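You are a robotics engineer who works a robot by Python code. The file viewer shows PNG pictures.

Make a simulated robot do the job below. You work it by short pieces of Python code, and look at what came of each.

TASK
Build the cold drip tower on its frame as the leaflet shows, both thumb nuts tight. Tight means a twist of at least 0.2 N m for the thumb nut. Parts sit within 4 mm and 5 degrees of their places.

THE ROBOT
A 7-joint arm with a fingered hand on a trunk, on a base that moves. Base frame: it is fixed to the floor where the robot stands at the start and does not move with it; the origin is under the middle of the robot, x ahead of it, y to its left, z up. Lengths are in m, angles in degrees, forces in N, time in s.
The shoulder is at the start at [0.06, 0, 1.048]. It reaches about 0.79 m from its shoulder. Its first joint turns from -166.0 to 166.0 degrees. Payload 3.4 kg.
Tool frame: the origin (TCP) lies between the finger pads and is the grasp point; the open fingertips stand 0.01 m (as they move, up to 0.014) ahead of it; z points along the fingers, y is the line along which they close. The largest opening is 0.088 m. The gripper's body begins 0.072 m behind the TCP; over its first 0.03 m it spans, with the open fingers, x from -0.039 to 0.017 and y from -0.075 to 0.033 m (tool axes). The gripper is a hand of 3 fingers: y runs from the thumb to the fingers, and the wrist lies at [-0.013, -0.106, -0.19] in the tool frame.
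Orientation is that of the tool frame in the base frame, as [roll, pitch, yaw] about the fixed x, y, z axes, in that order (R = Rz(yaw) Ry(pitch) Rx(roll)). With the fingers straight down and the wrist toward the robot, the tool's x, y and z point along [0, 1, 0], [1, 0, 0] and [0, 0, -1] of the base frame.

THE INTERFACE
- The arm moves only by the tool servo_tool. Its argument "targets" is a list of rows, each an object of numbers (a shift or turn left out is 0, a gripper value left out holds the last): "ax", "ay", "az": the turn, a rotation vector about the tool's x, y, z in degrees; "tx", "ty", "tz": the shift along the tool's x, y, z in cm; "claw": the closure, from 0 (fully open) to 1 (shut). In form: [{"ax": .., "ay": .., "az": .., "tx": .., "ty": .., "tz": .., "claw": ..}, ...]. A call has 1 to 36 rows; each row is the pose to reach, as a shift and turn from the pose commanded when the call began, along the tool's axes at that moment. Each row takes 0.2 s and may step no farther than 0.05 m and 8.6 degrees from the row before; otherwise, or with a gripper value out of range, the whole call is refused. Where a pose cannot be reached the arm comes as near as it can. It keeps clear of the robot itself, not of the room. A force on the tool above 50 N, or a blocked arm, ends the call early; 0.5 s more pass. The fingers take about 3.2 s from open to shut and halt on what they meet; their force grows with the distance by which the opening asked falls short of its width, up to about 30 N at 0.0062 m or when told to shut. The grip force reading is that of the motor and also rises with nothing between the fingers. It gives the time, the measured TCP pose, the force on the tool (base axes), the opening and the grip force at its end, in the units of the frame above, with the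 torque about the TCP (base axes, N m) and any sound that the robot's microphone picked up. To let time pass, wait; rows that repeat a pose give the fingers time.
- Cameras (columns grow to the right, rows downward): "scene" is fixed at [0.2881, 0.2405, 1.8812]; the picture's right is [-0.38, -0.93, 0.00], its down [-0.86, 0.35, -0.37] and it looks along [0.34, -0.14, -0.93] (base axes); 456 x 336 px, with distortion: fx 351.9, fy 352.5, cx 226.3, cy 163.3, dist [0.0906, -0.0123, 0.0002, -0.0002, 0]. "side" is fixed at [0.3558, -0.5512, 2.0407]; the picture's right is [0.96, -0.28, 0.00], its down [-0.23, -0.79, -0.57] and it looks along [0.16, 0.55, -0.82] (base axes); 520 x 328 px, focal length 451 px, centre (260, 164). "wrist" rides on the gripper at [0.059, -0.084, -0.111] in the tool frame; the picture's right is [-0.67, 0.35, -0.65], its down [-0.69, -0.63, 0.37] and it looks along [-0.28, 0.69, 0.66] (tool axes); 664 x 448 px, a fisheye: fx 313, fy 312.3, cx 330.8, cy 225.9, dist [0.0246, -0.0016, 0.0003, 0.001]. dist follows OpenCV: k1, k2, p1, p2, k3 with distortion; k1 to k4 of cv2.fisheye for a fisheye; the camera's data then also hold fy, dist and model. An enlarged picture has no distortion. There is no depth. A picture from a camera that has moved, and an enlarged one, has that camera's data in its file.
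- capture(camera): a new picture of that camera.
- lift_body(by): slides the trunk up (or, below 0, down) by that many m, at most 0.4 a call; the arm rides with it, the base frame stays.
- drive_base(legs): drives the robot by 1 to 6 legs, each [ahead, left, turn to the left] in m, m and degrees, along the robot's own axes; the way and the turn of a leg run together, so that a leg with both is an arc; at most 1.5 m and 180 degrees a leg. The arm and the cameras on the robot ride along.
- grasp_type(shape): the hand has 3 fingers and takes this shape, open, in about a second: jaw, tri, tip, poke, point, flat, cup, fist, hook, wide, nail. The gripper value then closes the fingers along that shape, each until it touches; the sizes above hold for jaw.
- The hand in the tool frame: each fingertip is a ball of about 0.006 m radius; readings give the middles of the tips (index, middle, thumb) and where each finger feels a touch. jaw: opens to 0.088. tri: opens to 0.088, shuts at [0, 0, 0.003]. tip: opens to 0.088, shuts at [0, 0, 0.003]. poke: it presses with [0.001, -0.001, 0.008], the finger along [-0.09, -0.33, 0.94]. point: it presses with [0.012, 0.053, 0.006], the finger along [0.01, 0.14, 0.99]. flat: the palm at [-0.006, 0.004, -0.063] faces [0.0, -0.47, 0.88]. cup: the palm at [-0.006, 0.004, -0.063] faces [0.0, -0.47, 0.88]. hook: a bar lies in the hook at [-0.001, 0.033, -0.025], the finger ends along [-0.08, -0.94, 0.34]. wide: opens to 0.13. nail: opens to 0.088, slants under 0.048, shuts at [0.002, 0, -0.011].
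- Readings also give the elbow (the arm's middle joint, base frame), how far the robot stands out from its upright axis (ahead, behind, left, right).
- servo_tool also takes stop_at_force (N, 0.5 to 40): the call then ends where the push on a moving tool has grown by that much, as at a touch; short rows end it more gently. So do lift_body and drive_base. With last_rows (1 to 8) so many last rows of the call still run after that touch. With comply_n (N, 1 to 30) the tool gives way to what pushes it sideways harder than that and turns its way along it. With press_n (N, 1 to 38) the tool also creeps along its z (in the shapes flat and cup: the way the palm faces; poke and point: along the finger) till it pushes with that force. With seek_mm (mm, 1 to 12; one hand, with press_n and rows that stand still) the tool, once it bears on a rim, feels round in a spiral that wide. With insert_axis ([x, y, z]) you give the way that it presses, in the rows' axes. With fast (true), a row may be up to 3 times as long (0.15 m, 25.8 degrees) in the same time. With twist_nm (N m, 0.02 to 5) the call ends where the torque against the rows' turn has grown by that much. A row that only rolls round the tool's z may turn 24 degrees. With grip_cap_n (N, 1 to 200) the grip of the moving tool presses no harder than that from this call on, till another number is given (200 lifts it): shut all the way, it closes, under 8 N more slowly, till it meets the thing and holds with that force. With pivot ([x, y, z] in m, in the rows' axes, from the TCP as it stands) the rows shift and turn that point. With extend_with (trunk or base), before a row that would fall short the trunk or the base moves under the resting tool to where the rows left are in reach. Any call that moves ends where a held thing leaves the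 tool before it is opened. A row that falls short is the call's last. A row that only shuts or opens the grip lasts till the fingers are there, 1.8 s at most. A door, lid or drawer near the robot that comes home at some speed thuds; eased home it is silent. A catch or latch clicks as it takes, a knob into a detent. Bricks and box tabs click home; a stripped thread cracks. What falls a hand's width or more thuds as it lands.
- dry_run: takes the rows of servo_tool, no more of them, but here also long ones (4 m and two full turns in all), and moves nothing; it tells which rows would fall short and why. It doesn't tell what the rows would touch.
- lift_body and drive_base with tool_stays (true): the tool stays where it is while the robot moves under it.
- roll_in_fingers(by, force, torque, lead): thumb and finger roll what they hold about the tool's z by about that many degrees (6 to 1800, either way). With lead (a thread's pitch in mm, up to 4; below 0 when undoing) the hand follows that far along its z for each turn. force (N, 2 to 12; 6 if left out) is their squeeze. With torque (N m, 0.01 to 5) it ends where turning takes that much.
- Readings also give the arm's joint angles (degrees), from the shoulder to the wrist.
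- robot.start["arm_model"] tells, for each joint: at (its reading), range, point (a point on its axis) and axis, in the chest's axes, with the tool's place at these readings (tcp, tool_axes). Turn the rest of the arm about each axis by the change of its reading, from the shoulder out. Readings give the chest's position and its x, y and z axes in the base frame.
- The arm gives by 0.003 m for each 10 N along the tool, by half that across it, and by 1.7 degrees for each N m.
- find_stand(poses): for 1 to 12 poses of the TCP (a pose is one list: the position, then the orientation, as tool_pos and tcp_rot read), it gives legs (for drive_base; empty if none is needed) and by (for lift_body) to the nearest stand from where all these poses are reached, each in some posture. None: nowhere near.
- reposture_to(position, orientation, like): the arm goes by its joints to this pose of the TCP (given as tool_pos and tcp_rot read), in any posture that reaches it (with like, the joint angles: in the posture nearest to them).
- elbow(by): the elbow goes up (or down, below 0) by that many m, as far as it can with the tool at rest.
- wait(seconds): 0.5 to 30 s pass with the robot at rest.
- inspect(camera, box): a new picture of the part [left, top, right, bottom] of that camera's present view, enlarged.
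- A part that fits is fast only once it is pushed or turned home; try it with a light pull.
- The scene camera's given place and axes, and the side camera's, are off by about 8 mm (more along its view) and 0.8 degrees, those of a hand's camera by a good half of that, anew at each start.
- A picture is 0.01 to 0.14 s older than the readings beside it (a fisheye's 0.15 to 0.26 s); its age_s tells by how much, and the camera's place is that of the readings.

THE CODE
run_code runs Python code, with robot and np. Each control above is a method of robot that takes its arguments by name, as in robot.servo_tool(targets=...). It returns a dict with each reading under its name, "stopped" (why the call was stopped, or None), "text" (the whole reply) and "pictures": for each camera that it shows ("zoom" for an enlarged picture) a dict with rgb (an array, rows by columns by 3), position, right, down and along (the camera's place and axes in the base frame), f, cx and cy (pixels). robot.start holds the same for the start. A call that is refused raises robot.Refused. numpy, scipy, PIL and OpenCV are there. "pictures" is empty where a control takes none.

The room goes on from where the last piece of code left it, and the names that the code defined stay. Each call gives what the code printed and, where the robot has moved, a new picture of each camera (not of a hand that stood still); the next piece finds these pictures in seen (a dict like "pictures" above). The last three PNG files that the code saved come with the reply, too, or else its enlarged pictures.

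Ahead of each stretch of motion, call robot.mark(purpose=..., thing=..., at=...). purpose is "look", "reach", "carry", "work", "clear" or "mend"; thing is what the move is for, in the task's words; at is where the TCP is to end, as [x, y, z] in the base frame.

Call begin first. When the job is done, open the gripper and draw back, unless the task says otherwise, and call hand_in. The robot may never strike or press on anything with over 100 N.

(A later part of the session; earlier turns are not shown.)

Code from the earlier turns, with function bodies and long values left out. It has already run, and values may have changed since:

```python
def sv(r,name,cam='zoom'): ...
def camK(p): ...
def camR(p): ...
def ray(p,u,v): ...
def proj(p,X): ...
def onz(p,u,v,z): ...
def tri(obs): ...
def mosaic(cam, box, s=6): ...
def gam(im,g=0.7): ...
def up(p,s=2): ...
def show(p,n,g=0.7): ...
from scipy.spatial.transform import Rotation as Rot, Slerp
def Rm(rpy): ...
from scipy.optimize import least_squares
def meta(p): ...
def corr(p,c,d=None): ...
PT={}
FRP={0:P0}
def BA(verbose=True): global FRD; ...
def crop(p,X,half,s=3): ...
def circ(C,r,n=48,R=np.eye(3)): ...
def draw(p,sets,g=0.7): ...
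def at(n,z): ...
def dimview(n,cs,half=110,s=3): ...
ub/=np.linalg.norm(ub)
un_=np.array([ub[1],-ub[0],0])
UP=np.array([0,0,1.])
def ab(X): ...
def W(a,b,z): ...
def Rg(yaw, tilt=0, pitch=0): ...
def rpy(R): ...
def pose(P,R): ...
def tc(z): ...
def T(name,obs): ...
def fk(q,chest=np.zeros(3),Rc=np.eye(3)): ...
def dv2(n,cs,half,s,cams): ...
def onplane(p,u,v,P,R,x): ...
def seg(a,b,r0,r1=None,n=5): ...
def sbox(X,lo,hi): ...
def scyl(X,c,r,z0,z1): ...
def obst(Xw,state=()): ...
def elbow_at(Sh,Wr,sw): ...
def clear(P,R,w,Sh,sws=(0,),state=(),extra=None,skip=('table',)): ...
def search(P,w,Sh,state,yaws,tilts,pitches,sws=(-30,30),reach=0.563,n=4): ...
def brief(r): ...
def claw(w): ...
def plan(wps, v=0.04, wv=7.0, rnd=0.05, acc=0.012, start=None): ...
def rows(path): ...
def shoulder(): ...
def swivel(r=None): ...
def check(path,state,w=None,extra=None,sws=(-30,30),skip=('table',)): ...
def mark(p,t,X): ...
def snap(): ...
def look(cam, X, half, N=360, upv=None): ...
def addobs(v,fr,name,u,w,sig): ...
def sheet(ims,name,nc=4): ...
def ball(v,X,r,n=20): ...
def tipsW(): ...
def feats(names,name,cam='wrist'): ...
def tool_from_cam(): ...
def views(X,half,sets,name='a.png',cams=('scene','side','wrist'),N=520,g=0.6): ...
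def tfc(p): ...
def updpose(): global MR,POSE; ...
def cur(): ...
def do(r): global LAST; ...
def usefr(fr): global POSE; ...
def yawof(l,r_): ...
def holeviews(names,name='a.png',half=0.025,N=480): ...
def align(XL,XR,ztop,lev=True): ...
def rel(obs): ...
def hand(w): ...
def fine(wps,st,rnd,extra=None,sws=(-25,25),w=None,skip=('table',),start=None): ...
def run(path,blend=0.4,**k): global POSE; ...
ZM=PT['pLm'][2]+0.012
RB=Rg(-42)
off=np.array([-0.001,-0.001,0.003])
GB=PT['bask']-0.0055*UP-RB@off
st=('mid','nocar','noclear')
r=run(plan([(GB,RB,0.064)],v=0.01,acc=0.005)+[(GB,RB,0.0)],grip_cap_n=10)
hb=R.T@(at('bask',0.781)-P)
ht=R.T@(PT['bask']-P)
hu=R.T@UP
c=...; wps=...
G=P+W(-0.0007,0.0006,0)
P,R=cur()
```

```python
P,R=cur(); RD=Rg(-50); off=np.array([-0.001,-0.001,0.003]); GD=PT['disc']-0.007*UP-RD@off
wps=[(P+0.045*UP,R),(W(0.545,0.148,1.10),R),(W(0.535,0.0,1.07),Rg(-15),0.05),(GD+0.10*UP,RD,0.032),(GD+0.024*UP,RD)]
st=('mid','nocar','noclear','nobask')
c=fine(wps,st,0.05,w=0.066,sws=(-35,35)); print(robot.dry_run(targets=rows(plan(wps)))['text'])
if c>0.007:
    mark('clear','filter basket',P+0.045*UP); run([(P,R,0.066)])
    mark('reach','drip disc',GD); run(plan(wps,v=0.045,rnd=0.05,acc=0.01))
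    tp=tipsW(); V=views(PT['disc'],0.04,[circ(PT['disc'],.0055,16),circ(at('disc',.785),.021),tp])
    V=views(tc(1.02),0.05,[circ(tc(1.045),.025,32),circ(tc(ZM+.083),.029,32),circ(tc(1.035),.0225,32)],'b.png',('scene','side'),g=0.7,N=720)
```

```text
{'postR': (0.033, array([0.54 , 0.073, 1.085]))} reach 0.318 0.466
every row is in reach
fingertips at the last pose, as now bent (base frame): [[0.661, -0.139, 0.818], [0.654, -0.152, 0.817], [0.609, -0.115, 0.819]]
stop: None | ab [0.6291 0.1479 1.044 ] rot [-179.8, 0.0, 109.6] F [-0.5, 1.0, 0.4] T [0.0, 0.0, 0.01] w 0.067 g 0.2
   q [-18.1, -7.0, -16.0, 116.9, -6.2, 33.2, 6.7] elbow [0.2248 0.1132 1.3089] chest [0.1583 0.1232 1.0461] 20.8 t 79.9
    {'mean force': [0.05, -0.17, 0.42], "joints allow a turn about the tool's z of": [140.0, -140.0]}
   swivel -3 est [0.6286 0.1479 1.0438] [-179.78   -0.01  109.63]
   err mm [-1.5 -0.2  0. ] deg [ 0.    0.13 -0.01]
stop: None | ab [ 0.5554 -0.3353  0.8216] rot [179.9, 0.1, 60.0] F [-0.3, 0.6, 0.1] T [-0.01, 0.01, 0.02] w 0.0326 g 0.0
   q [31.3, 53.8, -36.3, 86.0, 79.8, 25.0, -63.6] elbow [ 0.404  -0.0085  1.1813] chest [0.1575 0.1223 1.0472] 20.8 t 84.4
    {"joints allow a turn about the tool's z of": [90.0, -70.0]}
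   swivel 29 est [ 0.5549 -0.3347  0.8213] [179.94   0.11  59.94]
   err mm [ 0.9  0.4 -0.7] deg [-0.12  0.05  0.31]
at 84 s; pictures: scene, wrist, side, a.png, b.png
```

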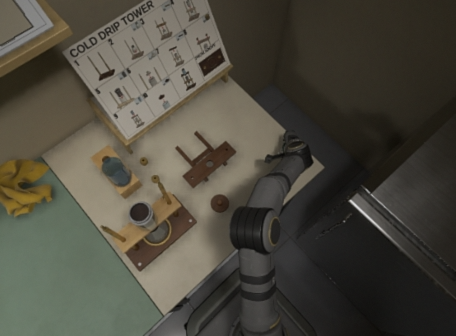

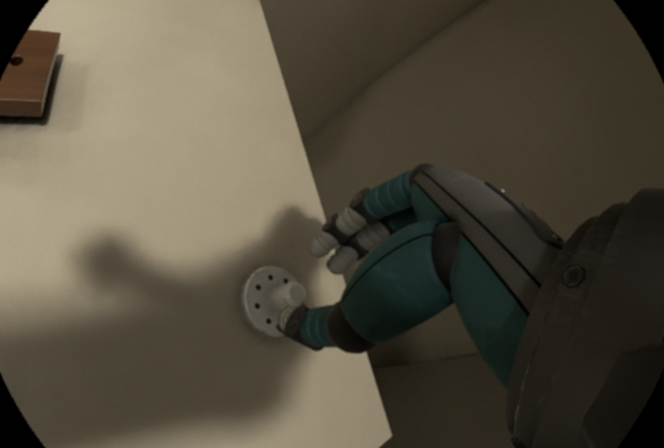

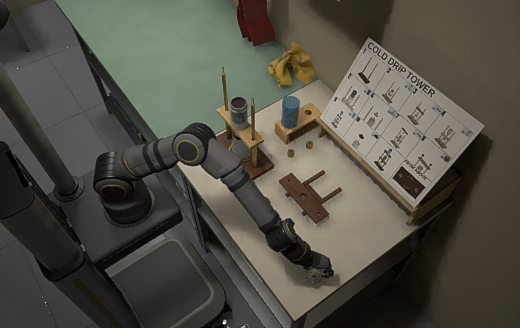

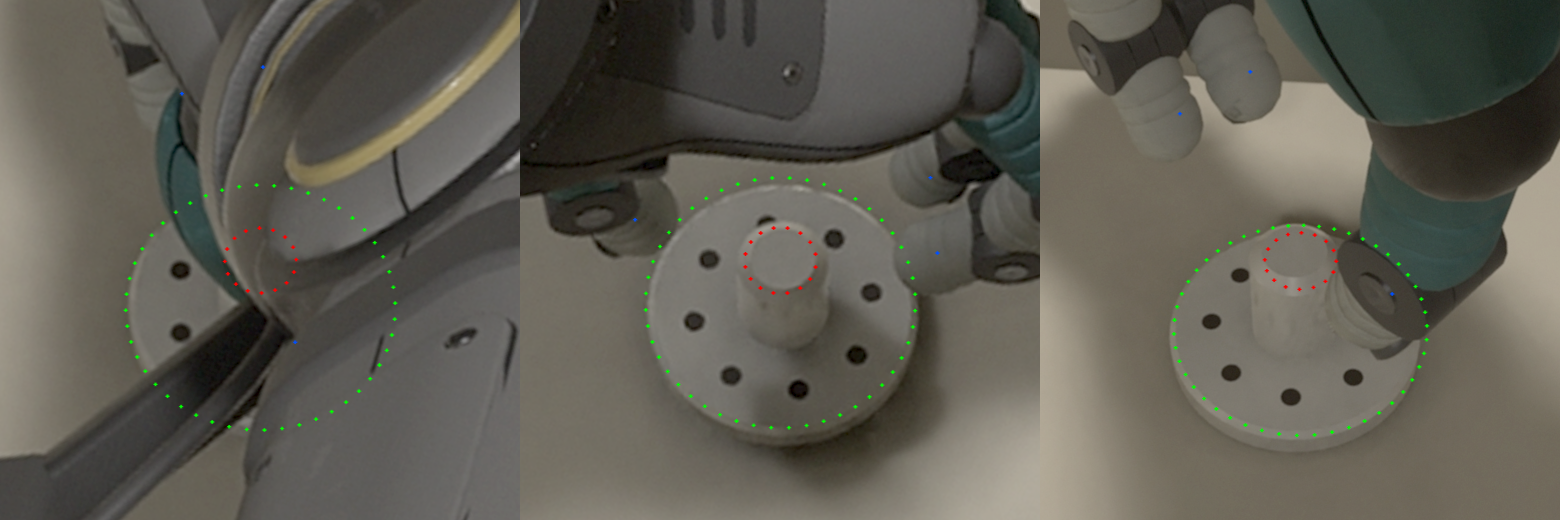

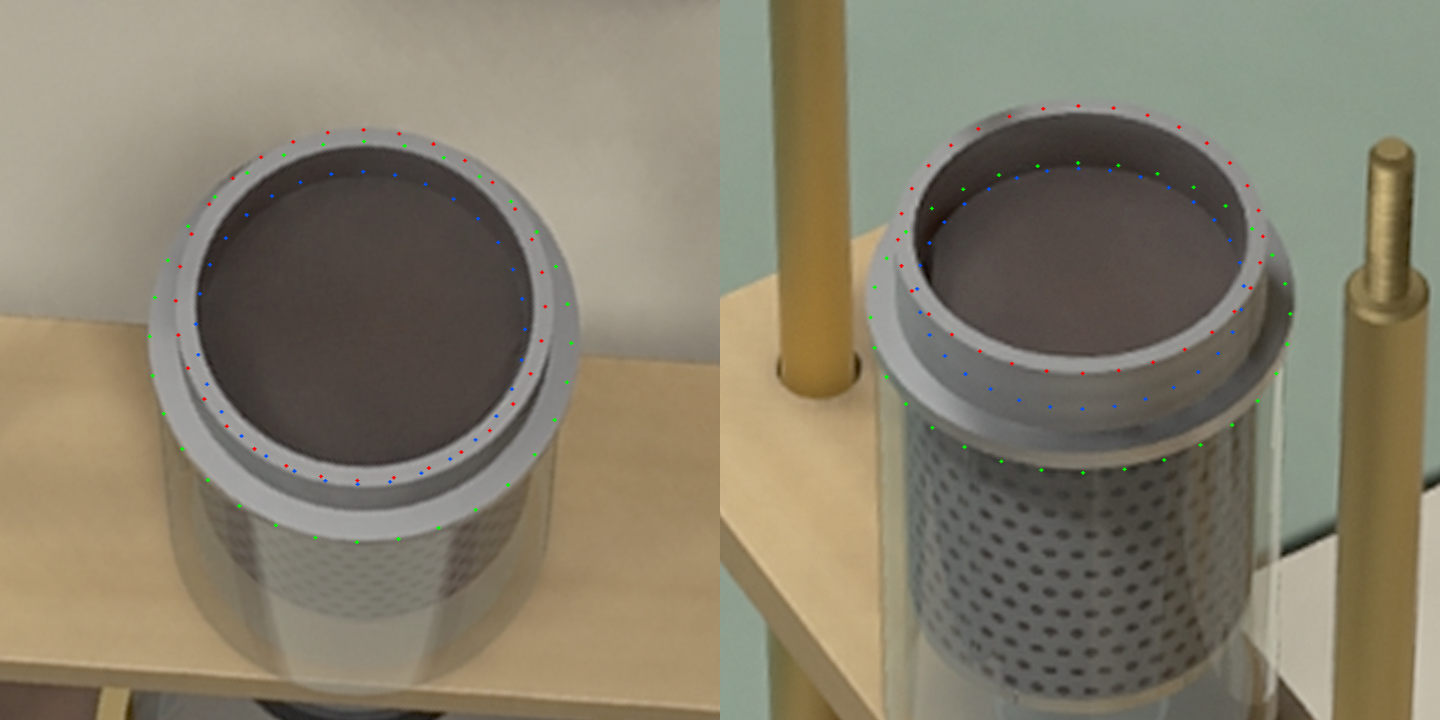

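```python
GD2=GD+RD[:,1]*0.001
r=run(plan([(GD2,RD,0.026)],v=0.01,acc=0.005)+[(GD2,RD,0.0)],grip_cap_n=8); print(r['fingertips'])
P,R=cur(); hb=R.T@(at('disc',0.781)-P); ht=R.T@(PT['disc']-P); hu=R.T@UP; print(hb)
V=views(PT['disc'],0.04,[circ(PT['disc'],.0055,16),circ(at('disc',.785),.0205),tipsW()],'b.png')
BK=tc(1.0355)+W(-0.0002,-0.0006,0)
if len(r.get('touch',[]))>=2 and 0.004<r['width']<0.016:
    ex=np.array([list(R.T@(x-P))+[.003] for x in circ(at('disc',.784),.019,12)])
    R1=Rg(0); G=BK+0.018*UP-R1@hb
    wps=[(P+0.07*UP,R),(W(0.55,-0.02,1.06),Rg(-15)),(W(0.56,0.148,1.10),R1),(G+0.025*UP,R1),(G,R1)]
    c=fine(wps,st,0.05,ex,sws=(-35,35))
    path=plan(wps,v=0.042,rnd=0.05,acc=0.008); print(len(path),robot.dry_run(targets=rows(path))['text'])
    if c>0.007:
        mark('carry','drip disc',G-0.018*UP); run(path)
        P,R=cur(); B=P+R@hb
        V=views(tc(1.05),0.04,[circ(B+0.004*UP,.0205,32),circ(P+R@ht,.0055,16),circ(BK+.0105*UP,.0228,32)],g=0.8,cams=('side','wrist'),N=720)
```

```text
stop: None | ab [ 0.5555 -0.3363  0.7976] rot [179.9, 0.2, 59.4] F [-0.9, 0.1, -0.5] T [0.02, -0.01, 0.02] w 0.0042 g 5.7
   q [33.3, 56.6, -33.3, 84.8, 83.3, 22.7, -67.0] elbow [ 0.4039 -0.0199  1.1666] chest [0.1575 0.1223 1.0472] 20.8 t 87.2
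    {'touch': [[0.0009, 0.0052, 0.0026], [-0.008, 0.0076, 0.0033], [-0.0019, -0.0044, 0.0033]], "joints allow a turn about the tool's z of": [90.0, -70.0]}
   swivel 28 est [ 0.5557 -0.3366  0.7977] [179.91   0.14  59.4 ]
   err mm [ 1.1 -0.8 -0.3] deg [-0.16  0.05 -0.23]
[[0.0058, 0.0071, 0.0032], [-0.0092, 0.0121, 0.0035], [0.0003, -0.0078, 0.0032]]
[-0.0011 -0.0025  0.0169]
{'postR': (0.031, array([0.555, 0.071, 1.082]))} reach 0.327 0.469
22 every row is in reach
fingertips at the last pose, as now bent (base frame): [[0.55, 0.357, 1.069], [0.56, 0.346, 1.069], [0.538, 0.348, 1.069]]
stop: None | ab [0.6317 0.1461 1.0713] rot [-180.0, -0.2, 109.7] F [-1.0, -0.4, -0.5] T [0.01, 0.0, 0.03] w 0.0043 g 8.1
   q [-17.8, -8.0, -15.8, 112.7, -5.7, 38.1, 5.8] elbow [0.217  0.1145 1.3079] chest [0.1568 0.123  1.0467] 20.8 t 92.8
    {'touch': [[0.0011, 0.0042, 0.0034], [-0.0081, 0.0077, 0.0028], [-0.002, -0.0037, 0.0029]], "joints allow a turn about the tool's z of": [130.0, -130.0]}
   swivel -2 est [0.6313 0.1467 1.0717] [179.98  -0.17 109.65]
   err mm [-0.1 -1.3  1.3] deg [ 0.17 -0.02  0.02]
at 93 s; pictures: scene, wrist, side, b.png, a.png
```

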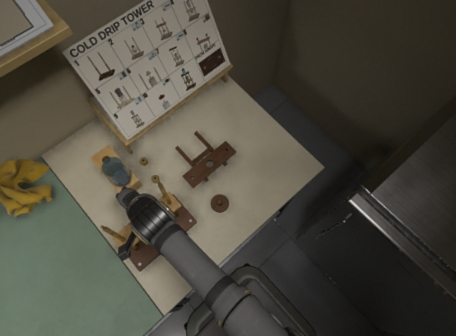

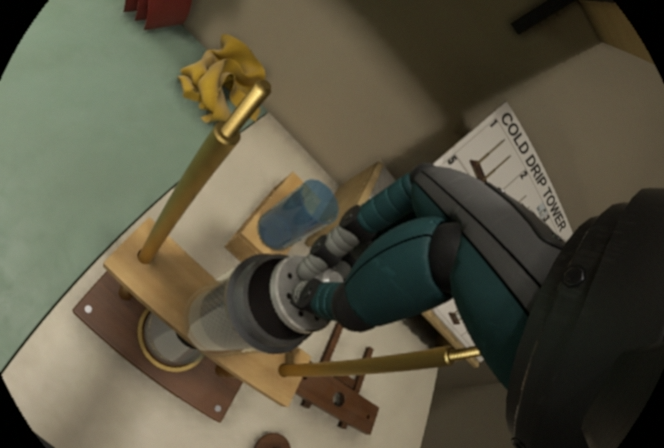

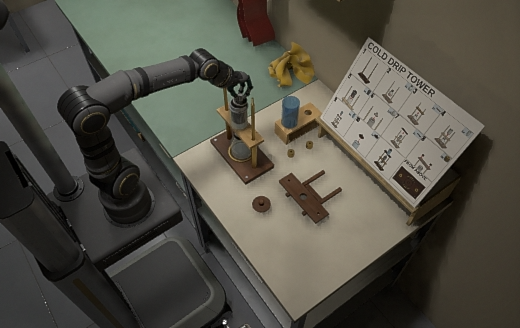

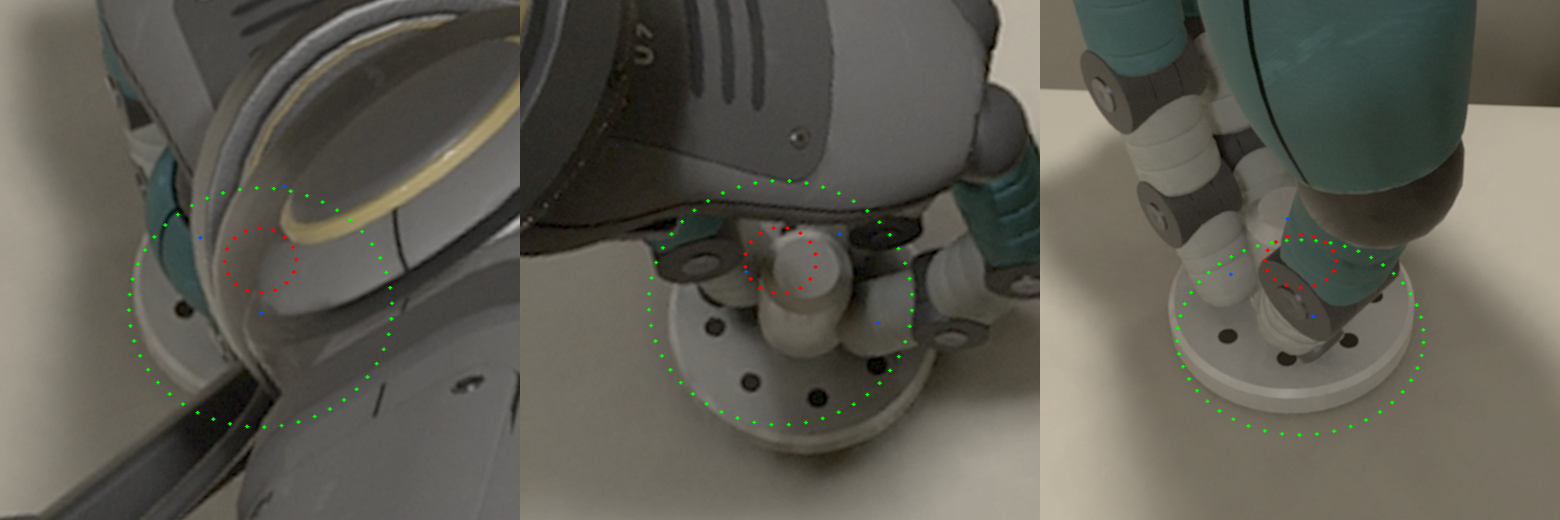

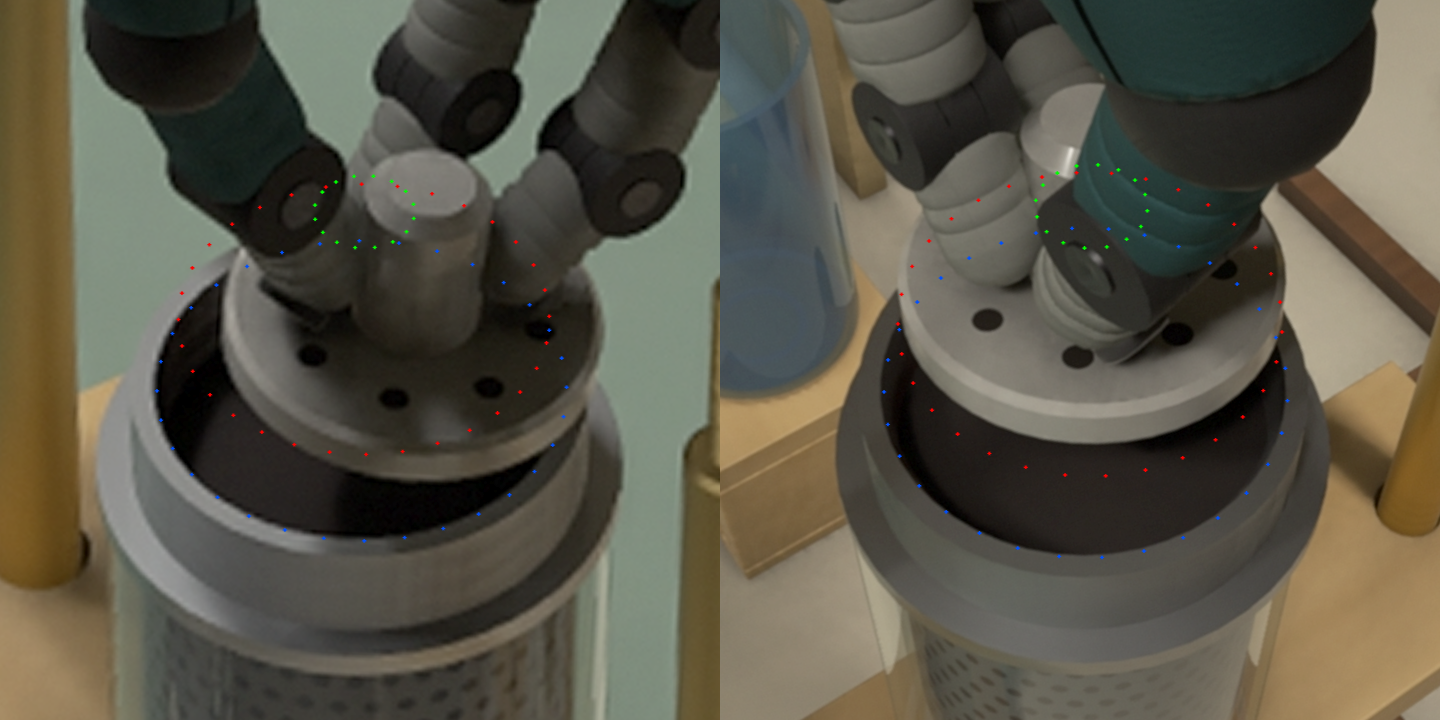

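```python
def fitcirc(obs,C0,n0=UP):
    # obs: (view,u,v,radius,axial offset)
    def un(x): n=n0+np.array([x[3],x[4],0]); n/=np.linalg.norm(n); return C0+x[:3],n
    def res(x):
        C,n=un(x); e1=np.cross(n,[1,0,0]); e1/=np.linalg.norm(e1); Rr=np.stack([e1,np.cross(n,e1),n],1); out=[]
        for v,a,b,r_,h in obs:
            if r_==0: out+=list(proj(v,C+h*n)[0]-[a,b])
            else:
                d=ray(v,a,b); o=v['position']; X=o+d*((C+h*n-o)@n)/(d@n); q=X-C-h*n; Y=C+h*n+q/np.linalg.norm(q)*r_; t=np.cross(n,q); t/=np.linalg.norm(t)
                p0,p1=proj(v,[Y,Y+1e-4*t]); tt=(p1-p0)/np.linalg.norm(p1-p0); out.append(tt[0]*(b-p0[1])-tt[1]*(a-p0[0]))
        return np.array(out)
    s=least_squares(res,np.zeros(5),x_scale=[1e-3]*3+[.03]*2); C,n=un(s.x); print('centre',ab(C),'axis',ab(n),'tilt',np.degrees(np.arccos(n[2])).round(2),'res',np.round(s.fun,1)); return C,n
vs,vw=V['side'],V['wrist']
o=[(vs,*p,.014,0) for p in[(312,355),(394,398),(489,387),(539,328)]]+[(vw,*p,.014,0) for p in[(267,320),(357,357),(458,334),(503,268)]]+[(vs,421,185,0,.017)]+[(vs,*p,.0205,-.004) for p in[(420,480),(222,330),(603,345)]]+[(vw,*p,.0205,-.004) for p in[(370,442),(181,320)]]
C,n=fitcirc(o,B+0.004*UP); print(ab(C-BK)*1000)
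```

```text
centre [0.6334 0.1431 1.0601] axis [ 0.0395 -0.0139  0.9991] tilt 2.4 res [-2.4  0.6  2.8  0.1 -2.6 -3.4 -0.7  3.5  0.2 14.6 12.5  5.6  5.4  6.7  5.4]
[ 4.5671 -3.755  24.6097]
at 93 s; pictures: none, as the robot has not moved
```

```python
o2=o[:9]+[(vs,420,480,.021,-.005),(vw,370,442,.021,-.005),(vs,222,320,.021,-.002),(vs,603,335,.021,-.002),(vw,180,290,.021,-.001),(vw,565,290,.021,-.001)]
C,n=fitcirc(o2,C,n); print(ab(C-BK)*1000)
def upright(C,n,target):
    P,R=cur(); dR=Rot.from_rotvec(np.cross(n,UP)).as_matrix(); return target+dR@(P-C),dR@R
G,R1=upright(C,n,BK+0.005*UP); P,R=cur(); hC=R.T@(C-P); hn=R.T@n
run(plan([(G+0.015*UP,R1),(G-0.003*UP,R1)],v=0.004,acc=0.004,rnd=0.002,wv=1.5),stop_at_force=3); print(ab(G))
P,R=cur(); V=views(tc(1.045),0.04,[circ(P+R@hC,.014,32),circ(BK+.022*UP,.0055,16),circ(BK+.0105*UP,.0228,32)],g=0.7,cams=('side','wrist'),N=720)
```

```text
centre [0.6333 0.1428 1.0604] axis [0.0643 0.0092 0.9979] tilt 3.72 res [-0.9  3.3  4.3 -0.  -0.1 -0.9  0.9  0.3  1.6 11.3  5.9 -0.7  1.6  0.2  0.6 -1.6]
[ 4.3861 -4.0402 24.9312]
stop: stopped in row 7: the force on the tool changed by as much as was asked; the commanded pose now lies on the row's line, as far along as the tool got | ab [0.6261 0.1508 1.0534] rot [176.4, -0.6, 109.7] F [-0.5, -0.3, 2.1] T [-0.05, -0.03, -0.01] w 0.0043 g 7.6
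   q [-17.2, -10.5, -14.5, 119.9, -8.1, 29.9, 8.7] elbow [0.2084 0.1085 1.3115] chest [0.1566 0.123  1.0466] 20.8 t 94.9
    {'touch': [[0.0007, 0.0041, 0.0035], [-0.0077, 0.008, 0.0026], [-0.0024, -0.0043, 0.002]], "joints allow a turn about the tool's z of": [140.0, -140.0], 'stopped in row 7': "the force on the tool changed by as much as was asked; the commanded pose now lies on the row's line, as far along as the tool got"}
   swivel -4 est [0.6265 0.1506 1.0532] [176.41  -0.56 109.63]
   err mm [ 0.2 -0.8  5.3] deg [-0.07  0.11 -0.04]
[0.6263 0.1514 1.0509]
at 95 s; pictures: scene, wrist, side, a.png
```

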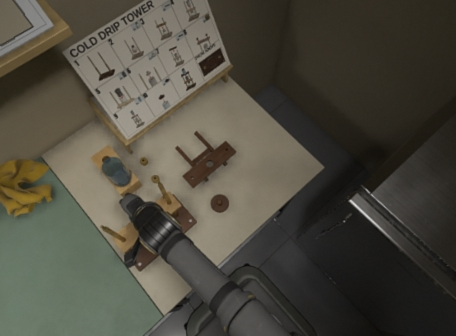

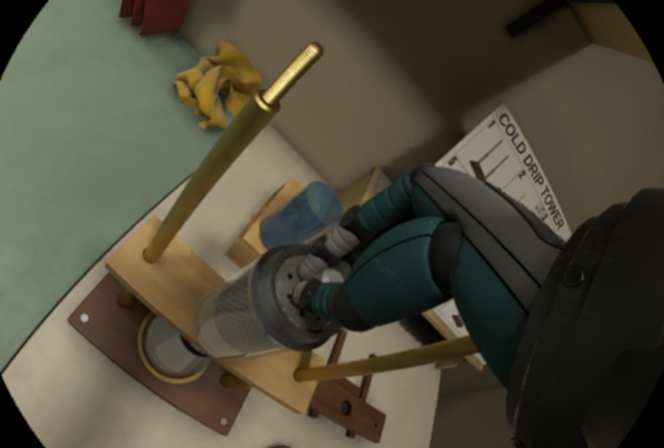

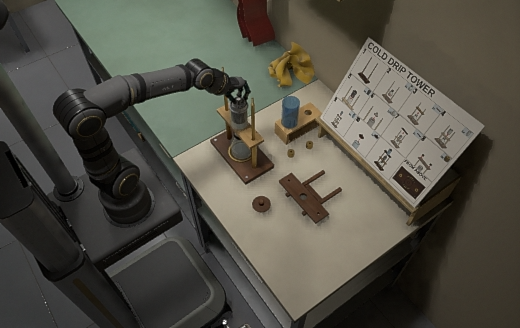

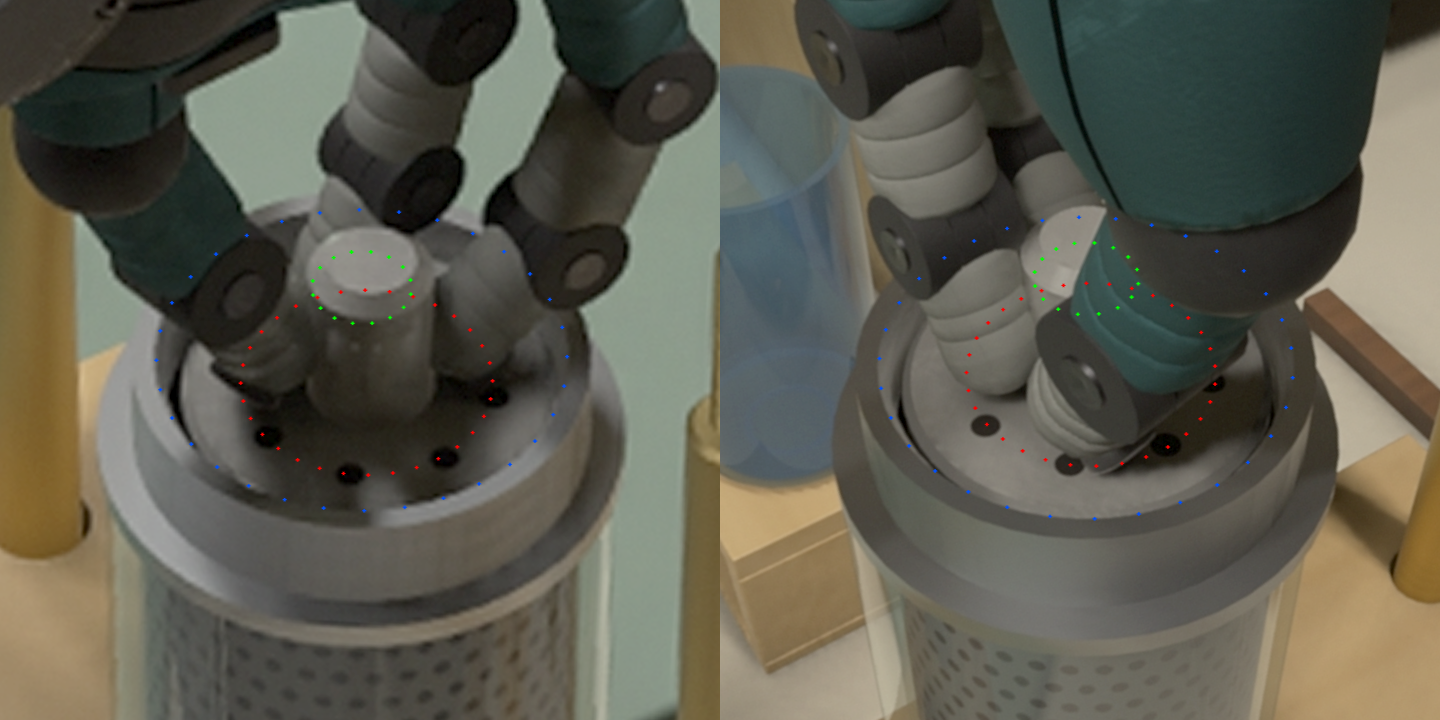

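```python
P,R=cur(); RK=Rg(yawof('kL','kR')); GK=PT['kC']+RK[:,0]*0.001-0.0033*UP
wps=[(P+0.02*UP,R,0.015),(P+0.05*UP,R,0.025),(W(0.55,0.148,1.105),Rg(0)),(W(0.545,0.0,1.05),RK,0.05),(GK+0.09*UP,RK,0.068),(GK+0.022*UP,RK)]
st=('mid','nocar','noclear','nobask')
c=fine(wps,st,0.05,w=0.03,sws=(-45,35)); print(robot.dry_run(targets=rows(plan(wps)))['text'])
if c>0.007:
    mark('clear','drip disc',P+0.05*UP); run([(P,R,0.0135)])
    mark('reach','dark shelf',GK); run(plan(wps,v=0.042,rnd=0.05,acc=0.008))
    V=views(tc(1.045),0.04,[circ(BK+0.005*UP,.014,32),circ(BK+.022*UP,.0055,16),circ(BK+.0105*UP,.0228,32)],'b.png',g=0.7,cams=('scene','side'),N=720)
    FRP[7]=cur()[0]; V7=feats(['kL','kC','kR','nA','nB'],'c.png')
```

```text
{'postR': (0.028, array([0.548, 0.088, 1.083]))} reach 0.322 0.447
every row is in reach
fingertips at the last pose, as now bent (base frame): [[0.69, 0.13, 0.817], [0.7, 0.117, 0.816], [0.679, 0.12, 0.818]]
stop: None | ab [0.6263 0.1507 1.0534] rot [176.4, -0.6, 109.6] F [0.0, 0.4, -0.2] T [0.03, -0.03, 0.01] w 0.0132 g 0.1
   q [-17.2, -10.4, -14.6, 119.8, -8.0, 29.9, 8.6] elbow [0.2084 0.1085 1.3115] chest [0.1567 0.1229 1.0467] 20.8 t 96.1
    {'mean force': [-0.2, 0.03, 0.97], 'touch': [None, None, [0.0036, -0.0151, 0.01]], "joints allow a turn about the tool's z of": [140.0, -140.0]}
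   swivel -4 est [0.6267 0.1505 1.0531] [176.44  -0.57 109.58]
   err mm [ 0.2 -0.1 -0.1] deg [ 0.02  0.03 -0.06]
stop: None | ab [ 0.691  -0.1152  0.8215] rot [179.8, -0.2, 109.4] F [-0.1, -0.2, 0.4] T [-0.01, 0.0, -0.01] w 0.0665 g 0.1
   q [-114.2, -52.2, -139.6, 92.6, -21.1, 15.1, -25.8] elbow [ 0.3327 -0.0678  1.1831] chest [0.1585 0.1216 1.0463] 20.8 t 100.8
    {"joints allow a turn about the tool's z of": [0.0, -70.0]}
   swivel -31 est [ 0.6906 -0.1153  0.8213] [179.8   -0.18 109.39]
   err mm [ 3.4  0.3 -0.1] deg [ 0.18 -0.2  -0.1 ]
at 101 s; pictures: scene, wrist, side, b.png, c.png
```

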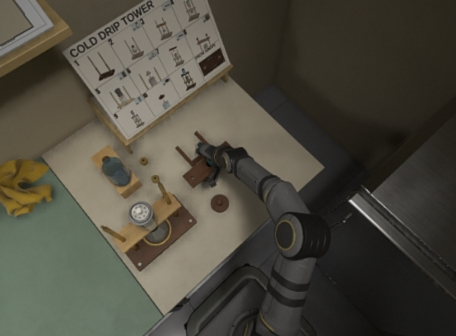

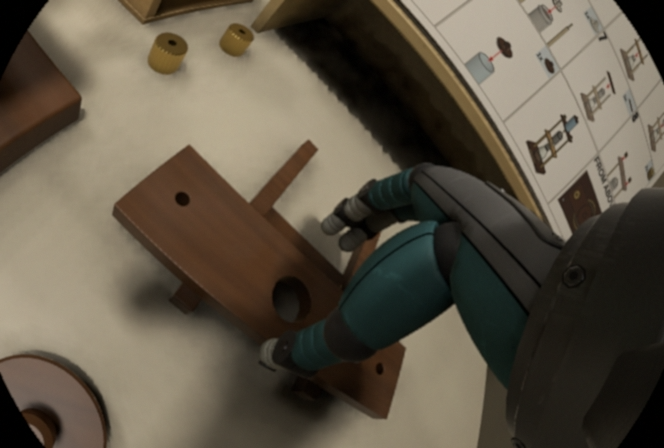

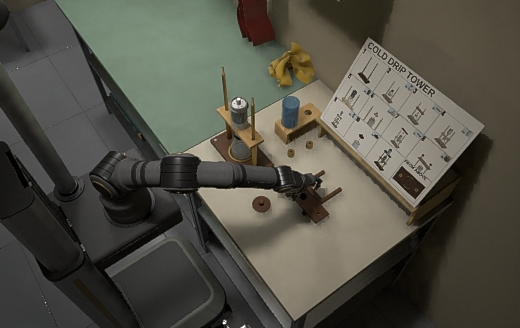

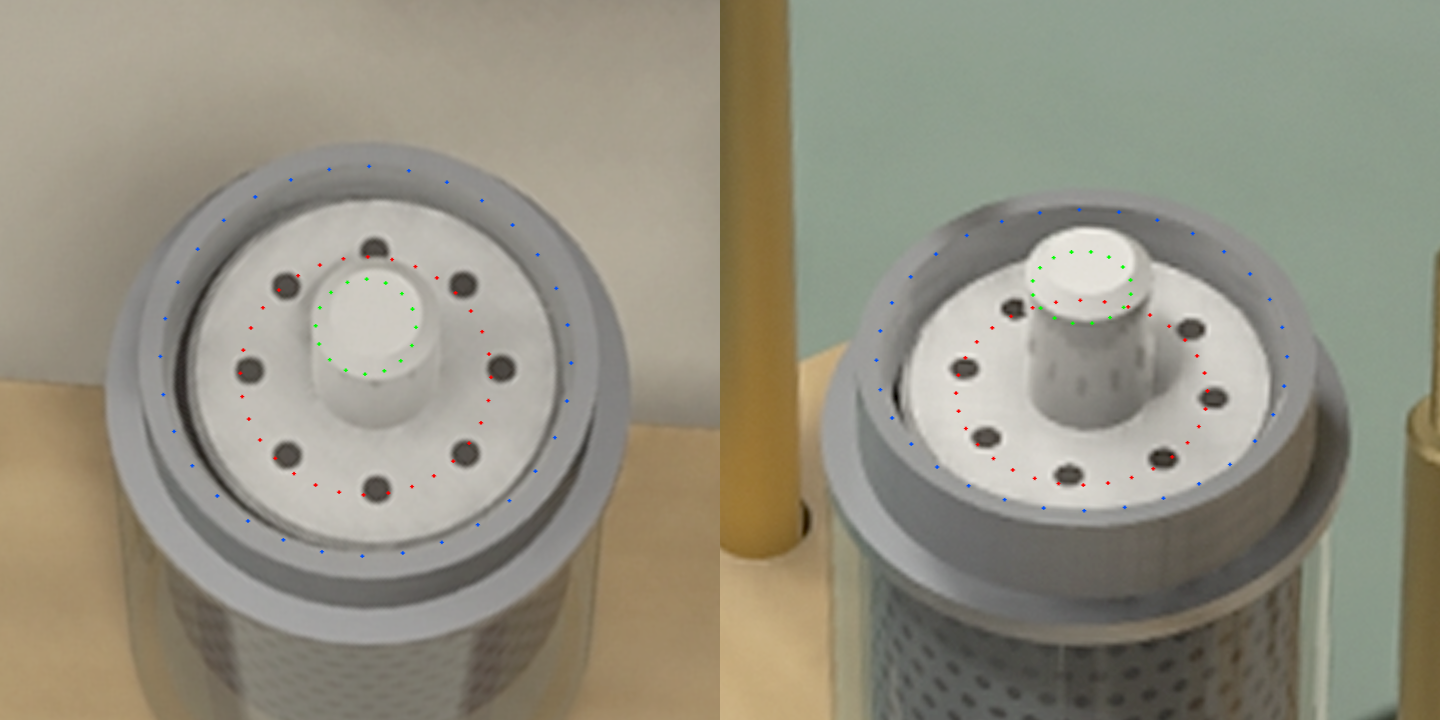

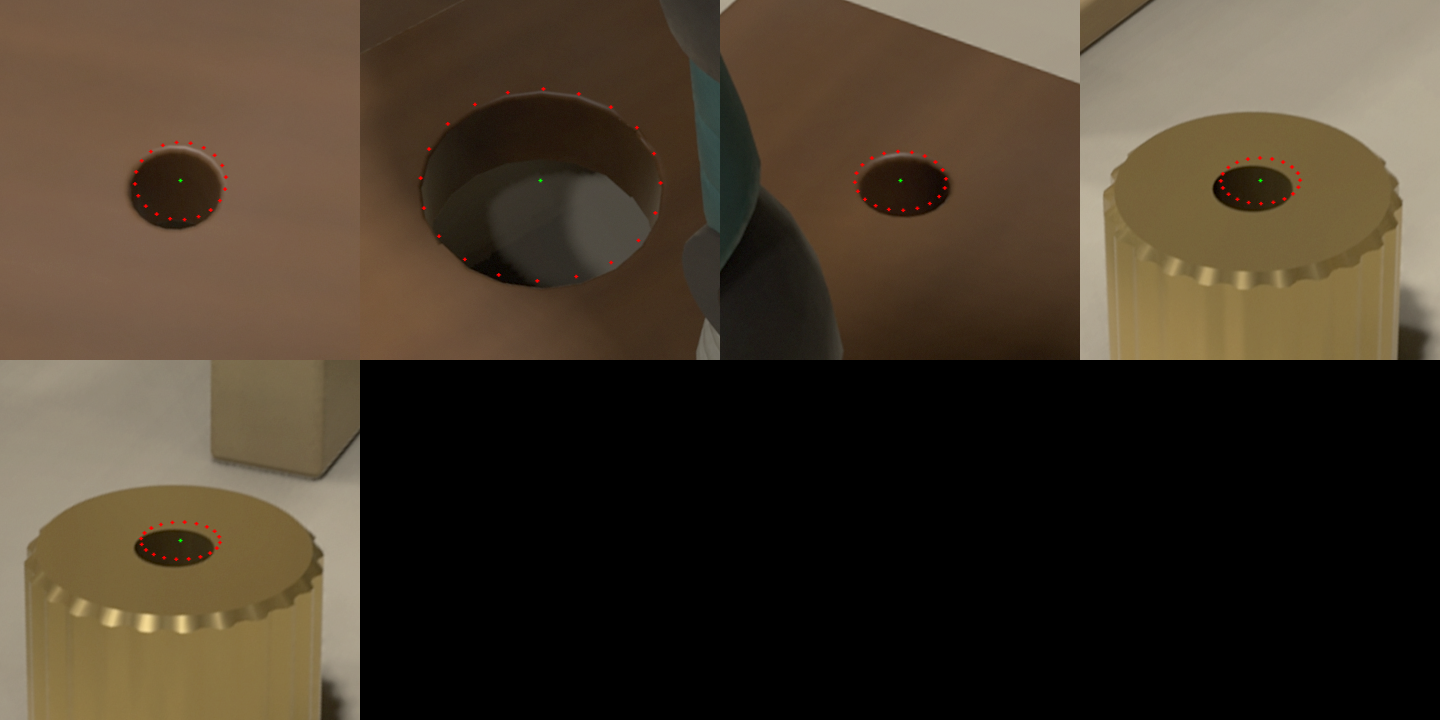

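```python
for n,(u,v,s) in {'kL':(175.5,188,2),'kC':(541,184,2),'kR':(903.5,186,2),'nA':(1252.5,188.5,2),'nB':(174,548,2)}.items(): addobs(V7[n],7,n,u%360,v%360,s)
BA(['kC','pLt','pRt','nA','nB']); usefr(7)
RK=Rg(yawof('kL','kR')); GK=PT['kC']+RK[:,0]*0.001-0.0035*UP
r=run(plan([(GK,RK,0.063)],v=0.01,acc=0.005)+[(GK,RK,0.0)],grip_cap_n=16); print(r['fingertips'])
P,R=cur(); HB={n:R.T@(PT[n]-P) for n in('kL','kC','kR')}; print(HB)
if len(r.get('touch',[]))==3 and 0.042<r['width']<0.053 and -0.0065<HB['kC'][2]<-0.0005:
    R1=Rg(yawof('pLt','pRt')); G=tc(PT['pLt'][2]+0.012+0.005)-R1@HB['kC']
    ex=np.vstack([seg(HB['kC']+[-.089,y,.006],HB['kC']+[.089,y,.006],.006,n=30) for y in(-.02,-.01,0,.01,.02)])
    wps=[(P+0.06*UP,R1),(W(0.66,-0.07,1.10),R1),(W(0.645,-0.04,1.18),R1),(G+0.03*UP,R1),(G,R1)]
    c=fine(wps,st,0.04,ex,sws=(-45,35))
    if c>0.004:
        mark('carry','dark shelf',tc(PT['pLs'][2]+0.008)); run(plan(wps,v=0.04,rnd=0.04,acc=0.006),blend=0.7)
        VH=holeviews(('kL','kR'),half=0.015)
```

```text
kC [0.6864 0.121  0.8026] [0.5 0.4 0.6]
nA [0.7062 0.3036 0.7989] [0.5 0.5 0.7]
nB [0.7794 0.3195 0.7989] [0.6 0.5 0.7]
pLt [0.5178 0.4209 1.1297] [0.5 0.4 0.6]
pRt [0.5681 0.2795 1.1297] [0.5 0.4 0.6]
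scene [ 2.9 -1.  -7. ] [ 0.59 -0.55  0.4 ]
side [-3.   2.8 -0.8] [-0.09  0.3  -0.03]
wrist [ 3.  -0.9 -0.7] [ 0.06 -0.07 -0.04]
rms 0.5232868043276244 [('wrist', 5, 'lL', np.float64(1.5)), ('wrist', None, 'tip', np.float64(1.4)), ('side', None, 'kL', np.float64(1.4)), ('wrist', None, 'tip', np.float64(1.3)), ('side', 1, 'tip', np.float64(1.2)), ('scene', None, 'lid', np.float64(1.0))]
vision pose [ 0.6906 -0.1157  0.8213] [179.79  -0.2  109.33] vs est [ 2.  -0.1 -0.1]
stop: None | ab [ 0.6864 -0.1158  0.7984] rot [-180.0, 0.0, 109.7] F [0.7, 1.1, -0.6] T [0.02, -0.01, 0.03] w 0.0461 g 16.2
   q [-114.6, -54.8, -141.0, 92.8, -22.4, 12.6, -26.5] elbow [ 0.3355 -0.0731  1.1739] chest [0.1585 0.1216 1.0463] 20.8 t 104.0
    {'touch': [[0.0056, 0.0256, 0.003], [-0.0096, 0.0259, 0.0029], [-0.0003, -0.0283, 0.0014]], "joints allow a turn about the tool's z of": [0.0, -70.0]}
   swivel -31 est [ 0.6858 -0.1155  0.7983] [179.99   0.01 109.67]
   err mm [-1.4  0.1 -0.8] deg [-0.01 -0.01  0.18]
[[0.0049, 0.0298, 0.0022], [-0.0101, 0.0296, 0.0033], [0.0006, -0.0314, 0.0021]]
{'kL': array([ 0.0739,  0.0007, -0.0038]), 'kC': array([-0.0011,  0.0006, -0.0038]), 'kR': array([-0.0759,  0.0004, -0.0038])}
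{'postR': (0.005, array([0.629, 0.148, 1.143])), 'postL': (0.005, array([0.629, 0.148, 1.143]))} reach 0.419 0.482
stop: None | ab [0.6267 0.1486 1.1426] rot [-180.0, 0.0, 109.7] F [0.0, -0.3, -0.5] T [-0.03, 0.01, -0.01] w 0.0458 g 15.9
   q [-98.5, 28.4, -119.5, 101.2, 39.5, 59.3, -25.5] elbow [0.2281 0.2358 1.2848] chest [0.1577 0.124  1.0459] 20.8 t 109.8
    {'touch': [[0.0054, 0.0255, 0.0031], [-0.0106, 0.026, 0.0027], [0.0008, -0.0276, 0.0019]], "joints allow a turn about the tool's z of": [110.0, -110.0]}
   swivel 34 est [0.626  0.1491 1.1431] [-179.93    0.02  109.65]
   err mm [-2.5  0.6  0.3] deg [-0.02  0.07  0.1 ]
at 110 s; pictures: scene, wrist, side, a.png
```

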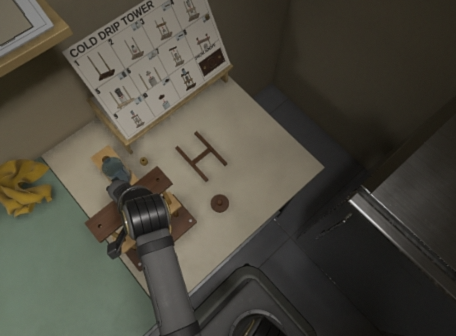

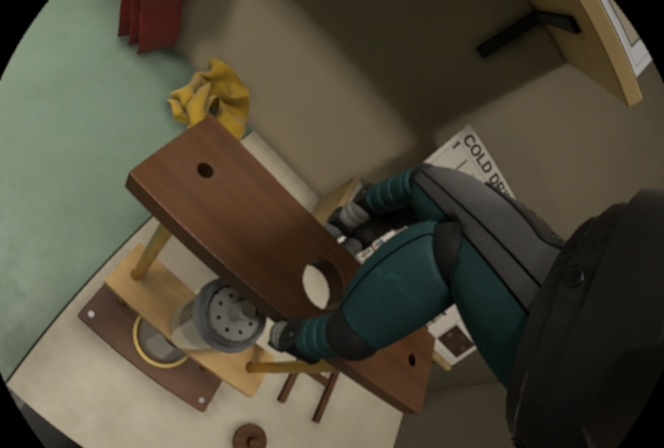

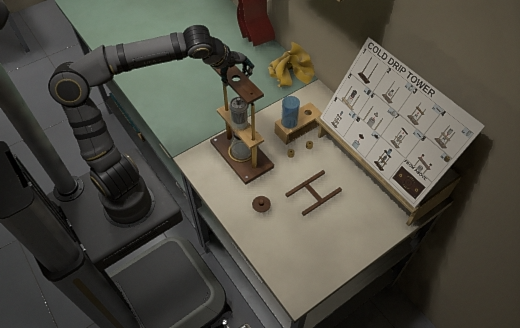

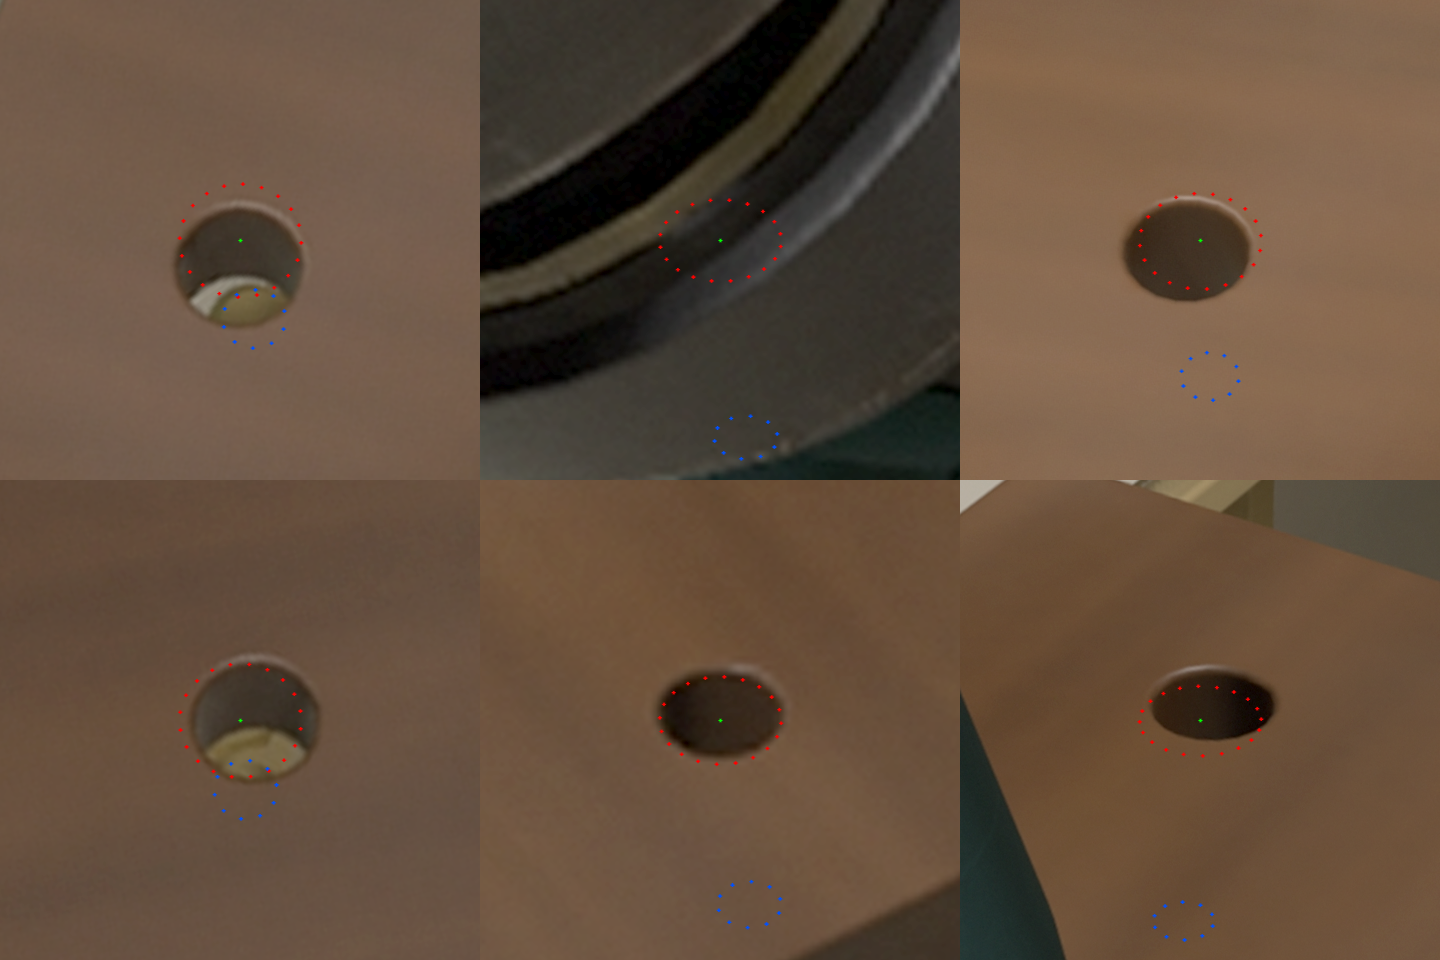

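```python
P,R=cur(); X=P+R@HB['kC']; VC=views(X,0.02,[circ(X,.0125,20),[X]],cams=('side','wrist'),N=480,g=0.6)
FRP[8]=P; V8=feats(['dL','dR','lid'],'b.png')
```

```text
at 110 s; pictures: a.png, b.png
```

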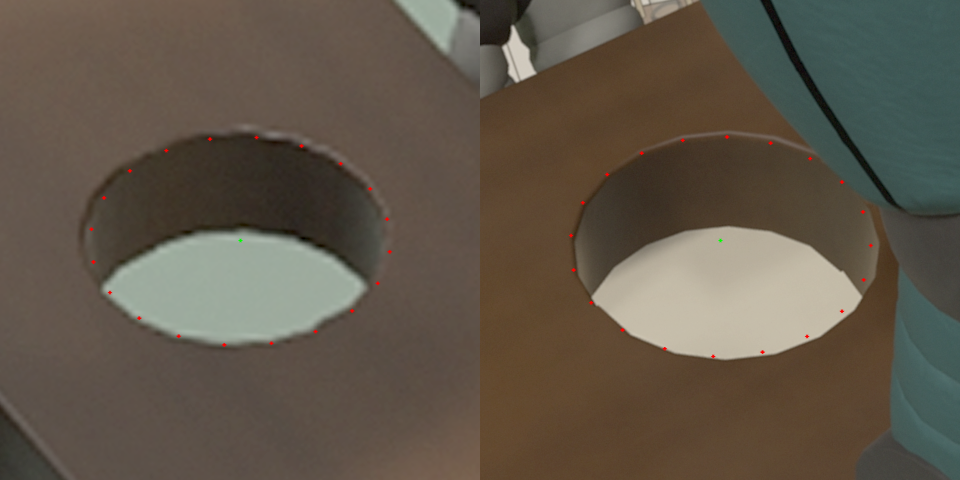

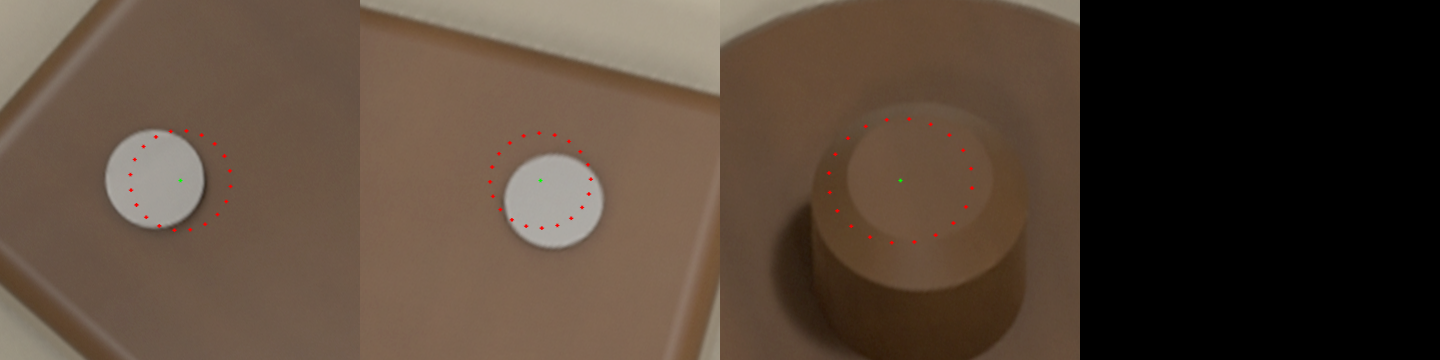

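```python
def fitboard(obs):
    L=np.linalg.norm(PT['pLt']-PT['pRt']); P,R=cur(); C0=P+R@HB['kC']
    def un(x): d=ub+x[3]*un_+x[4]*UP; return C0+x[:3],d/np.linalg.norm(d)
    def res(x):
        C,d=un(x); return np.concatenate([(proj(v,C+k*L/2*d)[0]-[a,b])*w for v,k,a,b,w in obs])
    s=least_squares(res,np.zeros(5),x_scale=[1e-3]*3+[.02]*2); C,d=un(s.x); XL,XR=C+L/2*d,C-L/2*d
    print('L',np.round(ab(XL-PT['pLt'])*1000,2),'R',np.round(ab(XR-PT['pRt'])*1000,2),np.round(s.fun,1))
    for n,X in(('kL',XL),('kR',XR),('kC',C)): HB[n]=R.T@(X-P)
    return XL,XR
XL,XR=fitboard([(VH['kL','scene'],1,240,265,1),(VH['kR','scene'],-1,254.5,240,1),(VH['kR','side'],-1,241,232,1),(VC['side'],0,235.5,237,1),(VH['kL','wrist'],1,227.5,248,.2),(VH['kR','wrist'],-1,253,223,.2)])
G,R1=align(XL,XR,PT['pLt'][2]+0.012+0.002)
run(plan([(G,R1)],v=0.002,acc=0.002),blend=0.3)
VH=holeviews(('kL','kR'),half=0.015); P,R=cur(); X=P+R@HB['kC']; VC=views(X,0.02,[circ(X,.0125,20),[X]],'b.png',cams=('side',),N=480,g=0.6)
```

```text
L [-3.38 -0.16 17.89] R [-2.34 -0.15 18.85] [-1.  -2.   0.4 -3.3 -1.3  1.3 -3.3  2.1  3.2  1.6  0.4 -1.7]
shift [ 2.872   0.1828 -4.3625] turn [ 0.3668 -0.0005 -0.3974]
stop: None | ab [0.6293 0.1495 1.1385] rot [-180.0, -0.6, 109.2] F [-0.2, 0.5, -1.2] T [-0.01, -0.02, -0.02] w 0.0458 g 15.7
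   q [-97.8, 28.0, -118.4, 101.6, 39.7, 58.5, -25.0] elbow [0.2293 0.2353 1.2872] chest [0.1578 0.124  1.0459] 20.8 t 110.7
    {'touch': [[0.0049, 0.0253, 0.0031], [-0.0105, 0.0252, 0.0037], [0.0004, -0.0277, 0.0026]], "joints allow a turn about the tool's z of": [110.0, -120.0]}
   swivel 33 est [0.6291 0.1495 1.1389] [-179.96   -0.57  109.22]
   err mm [-0.5  0.3  0.2] deg [ 0.22 -0.01  0.01]
at 111 s; pictures: scene, wrist, side, a.png, b.png
```

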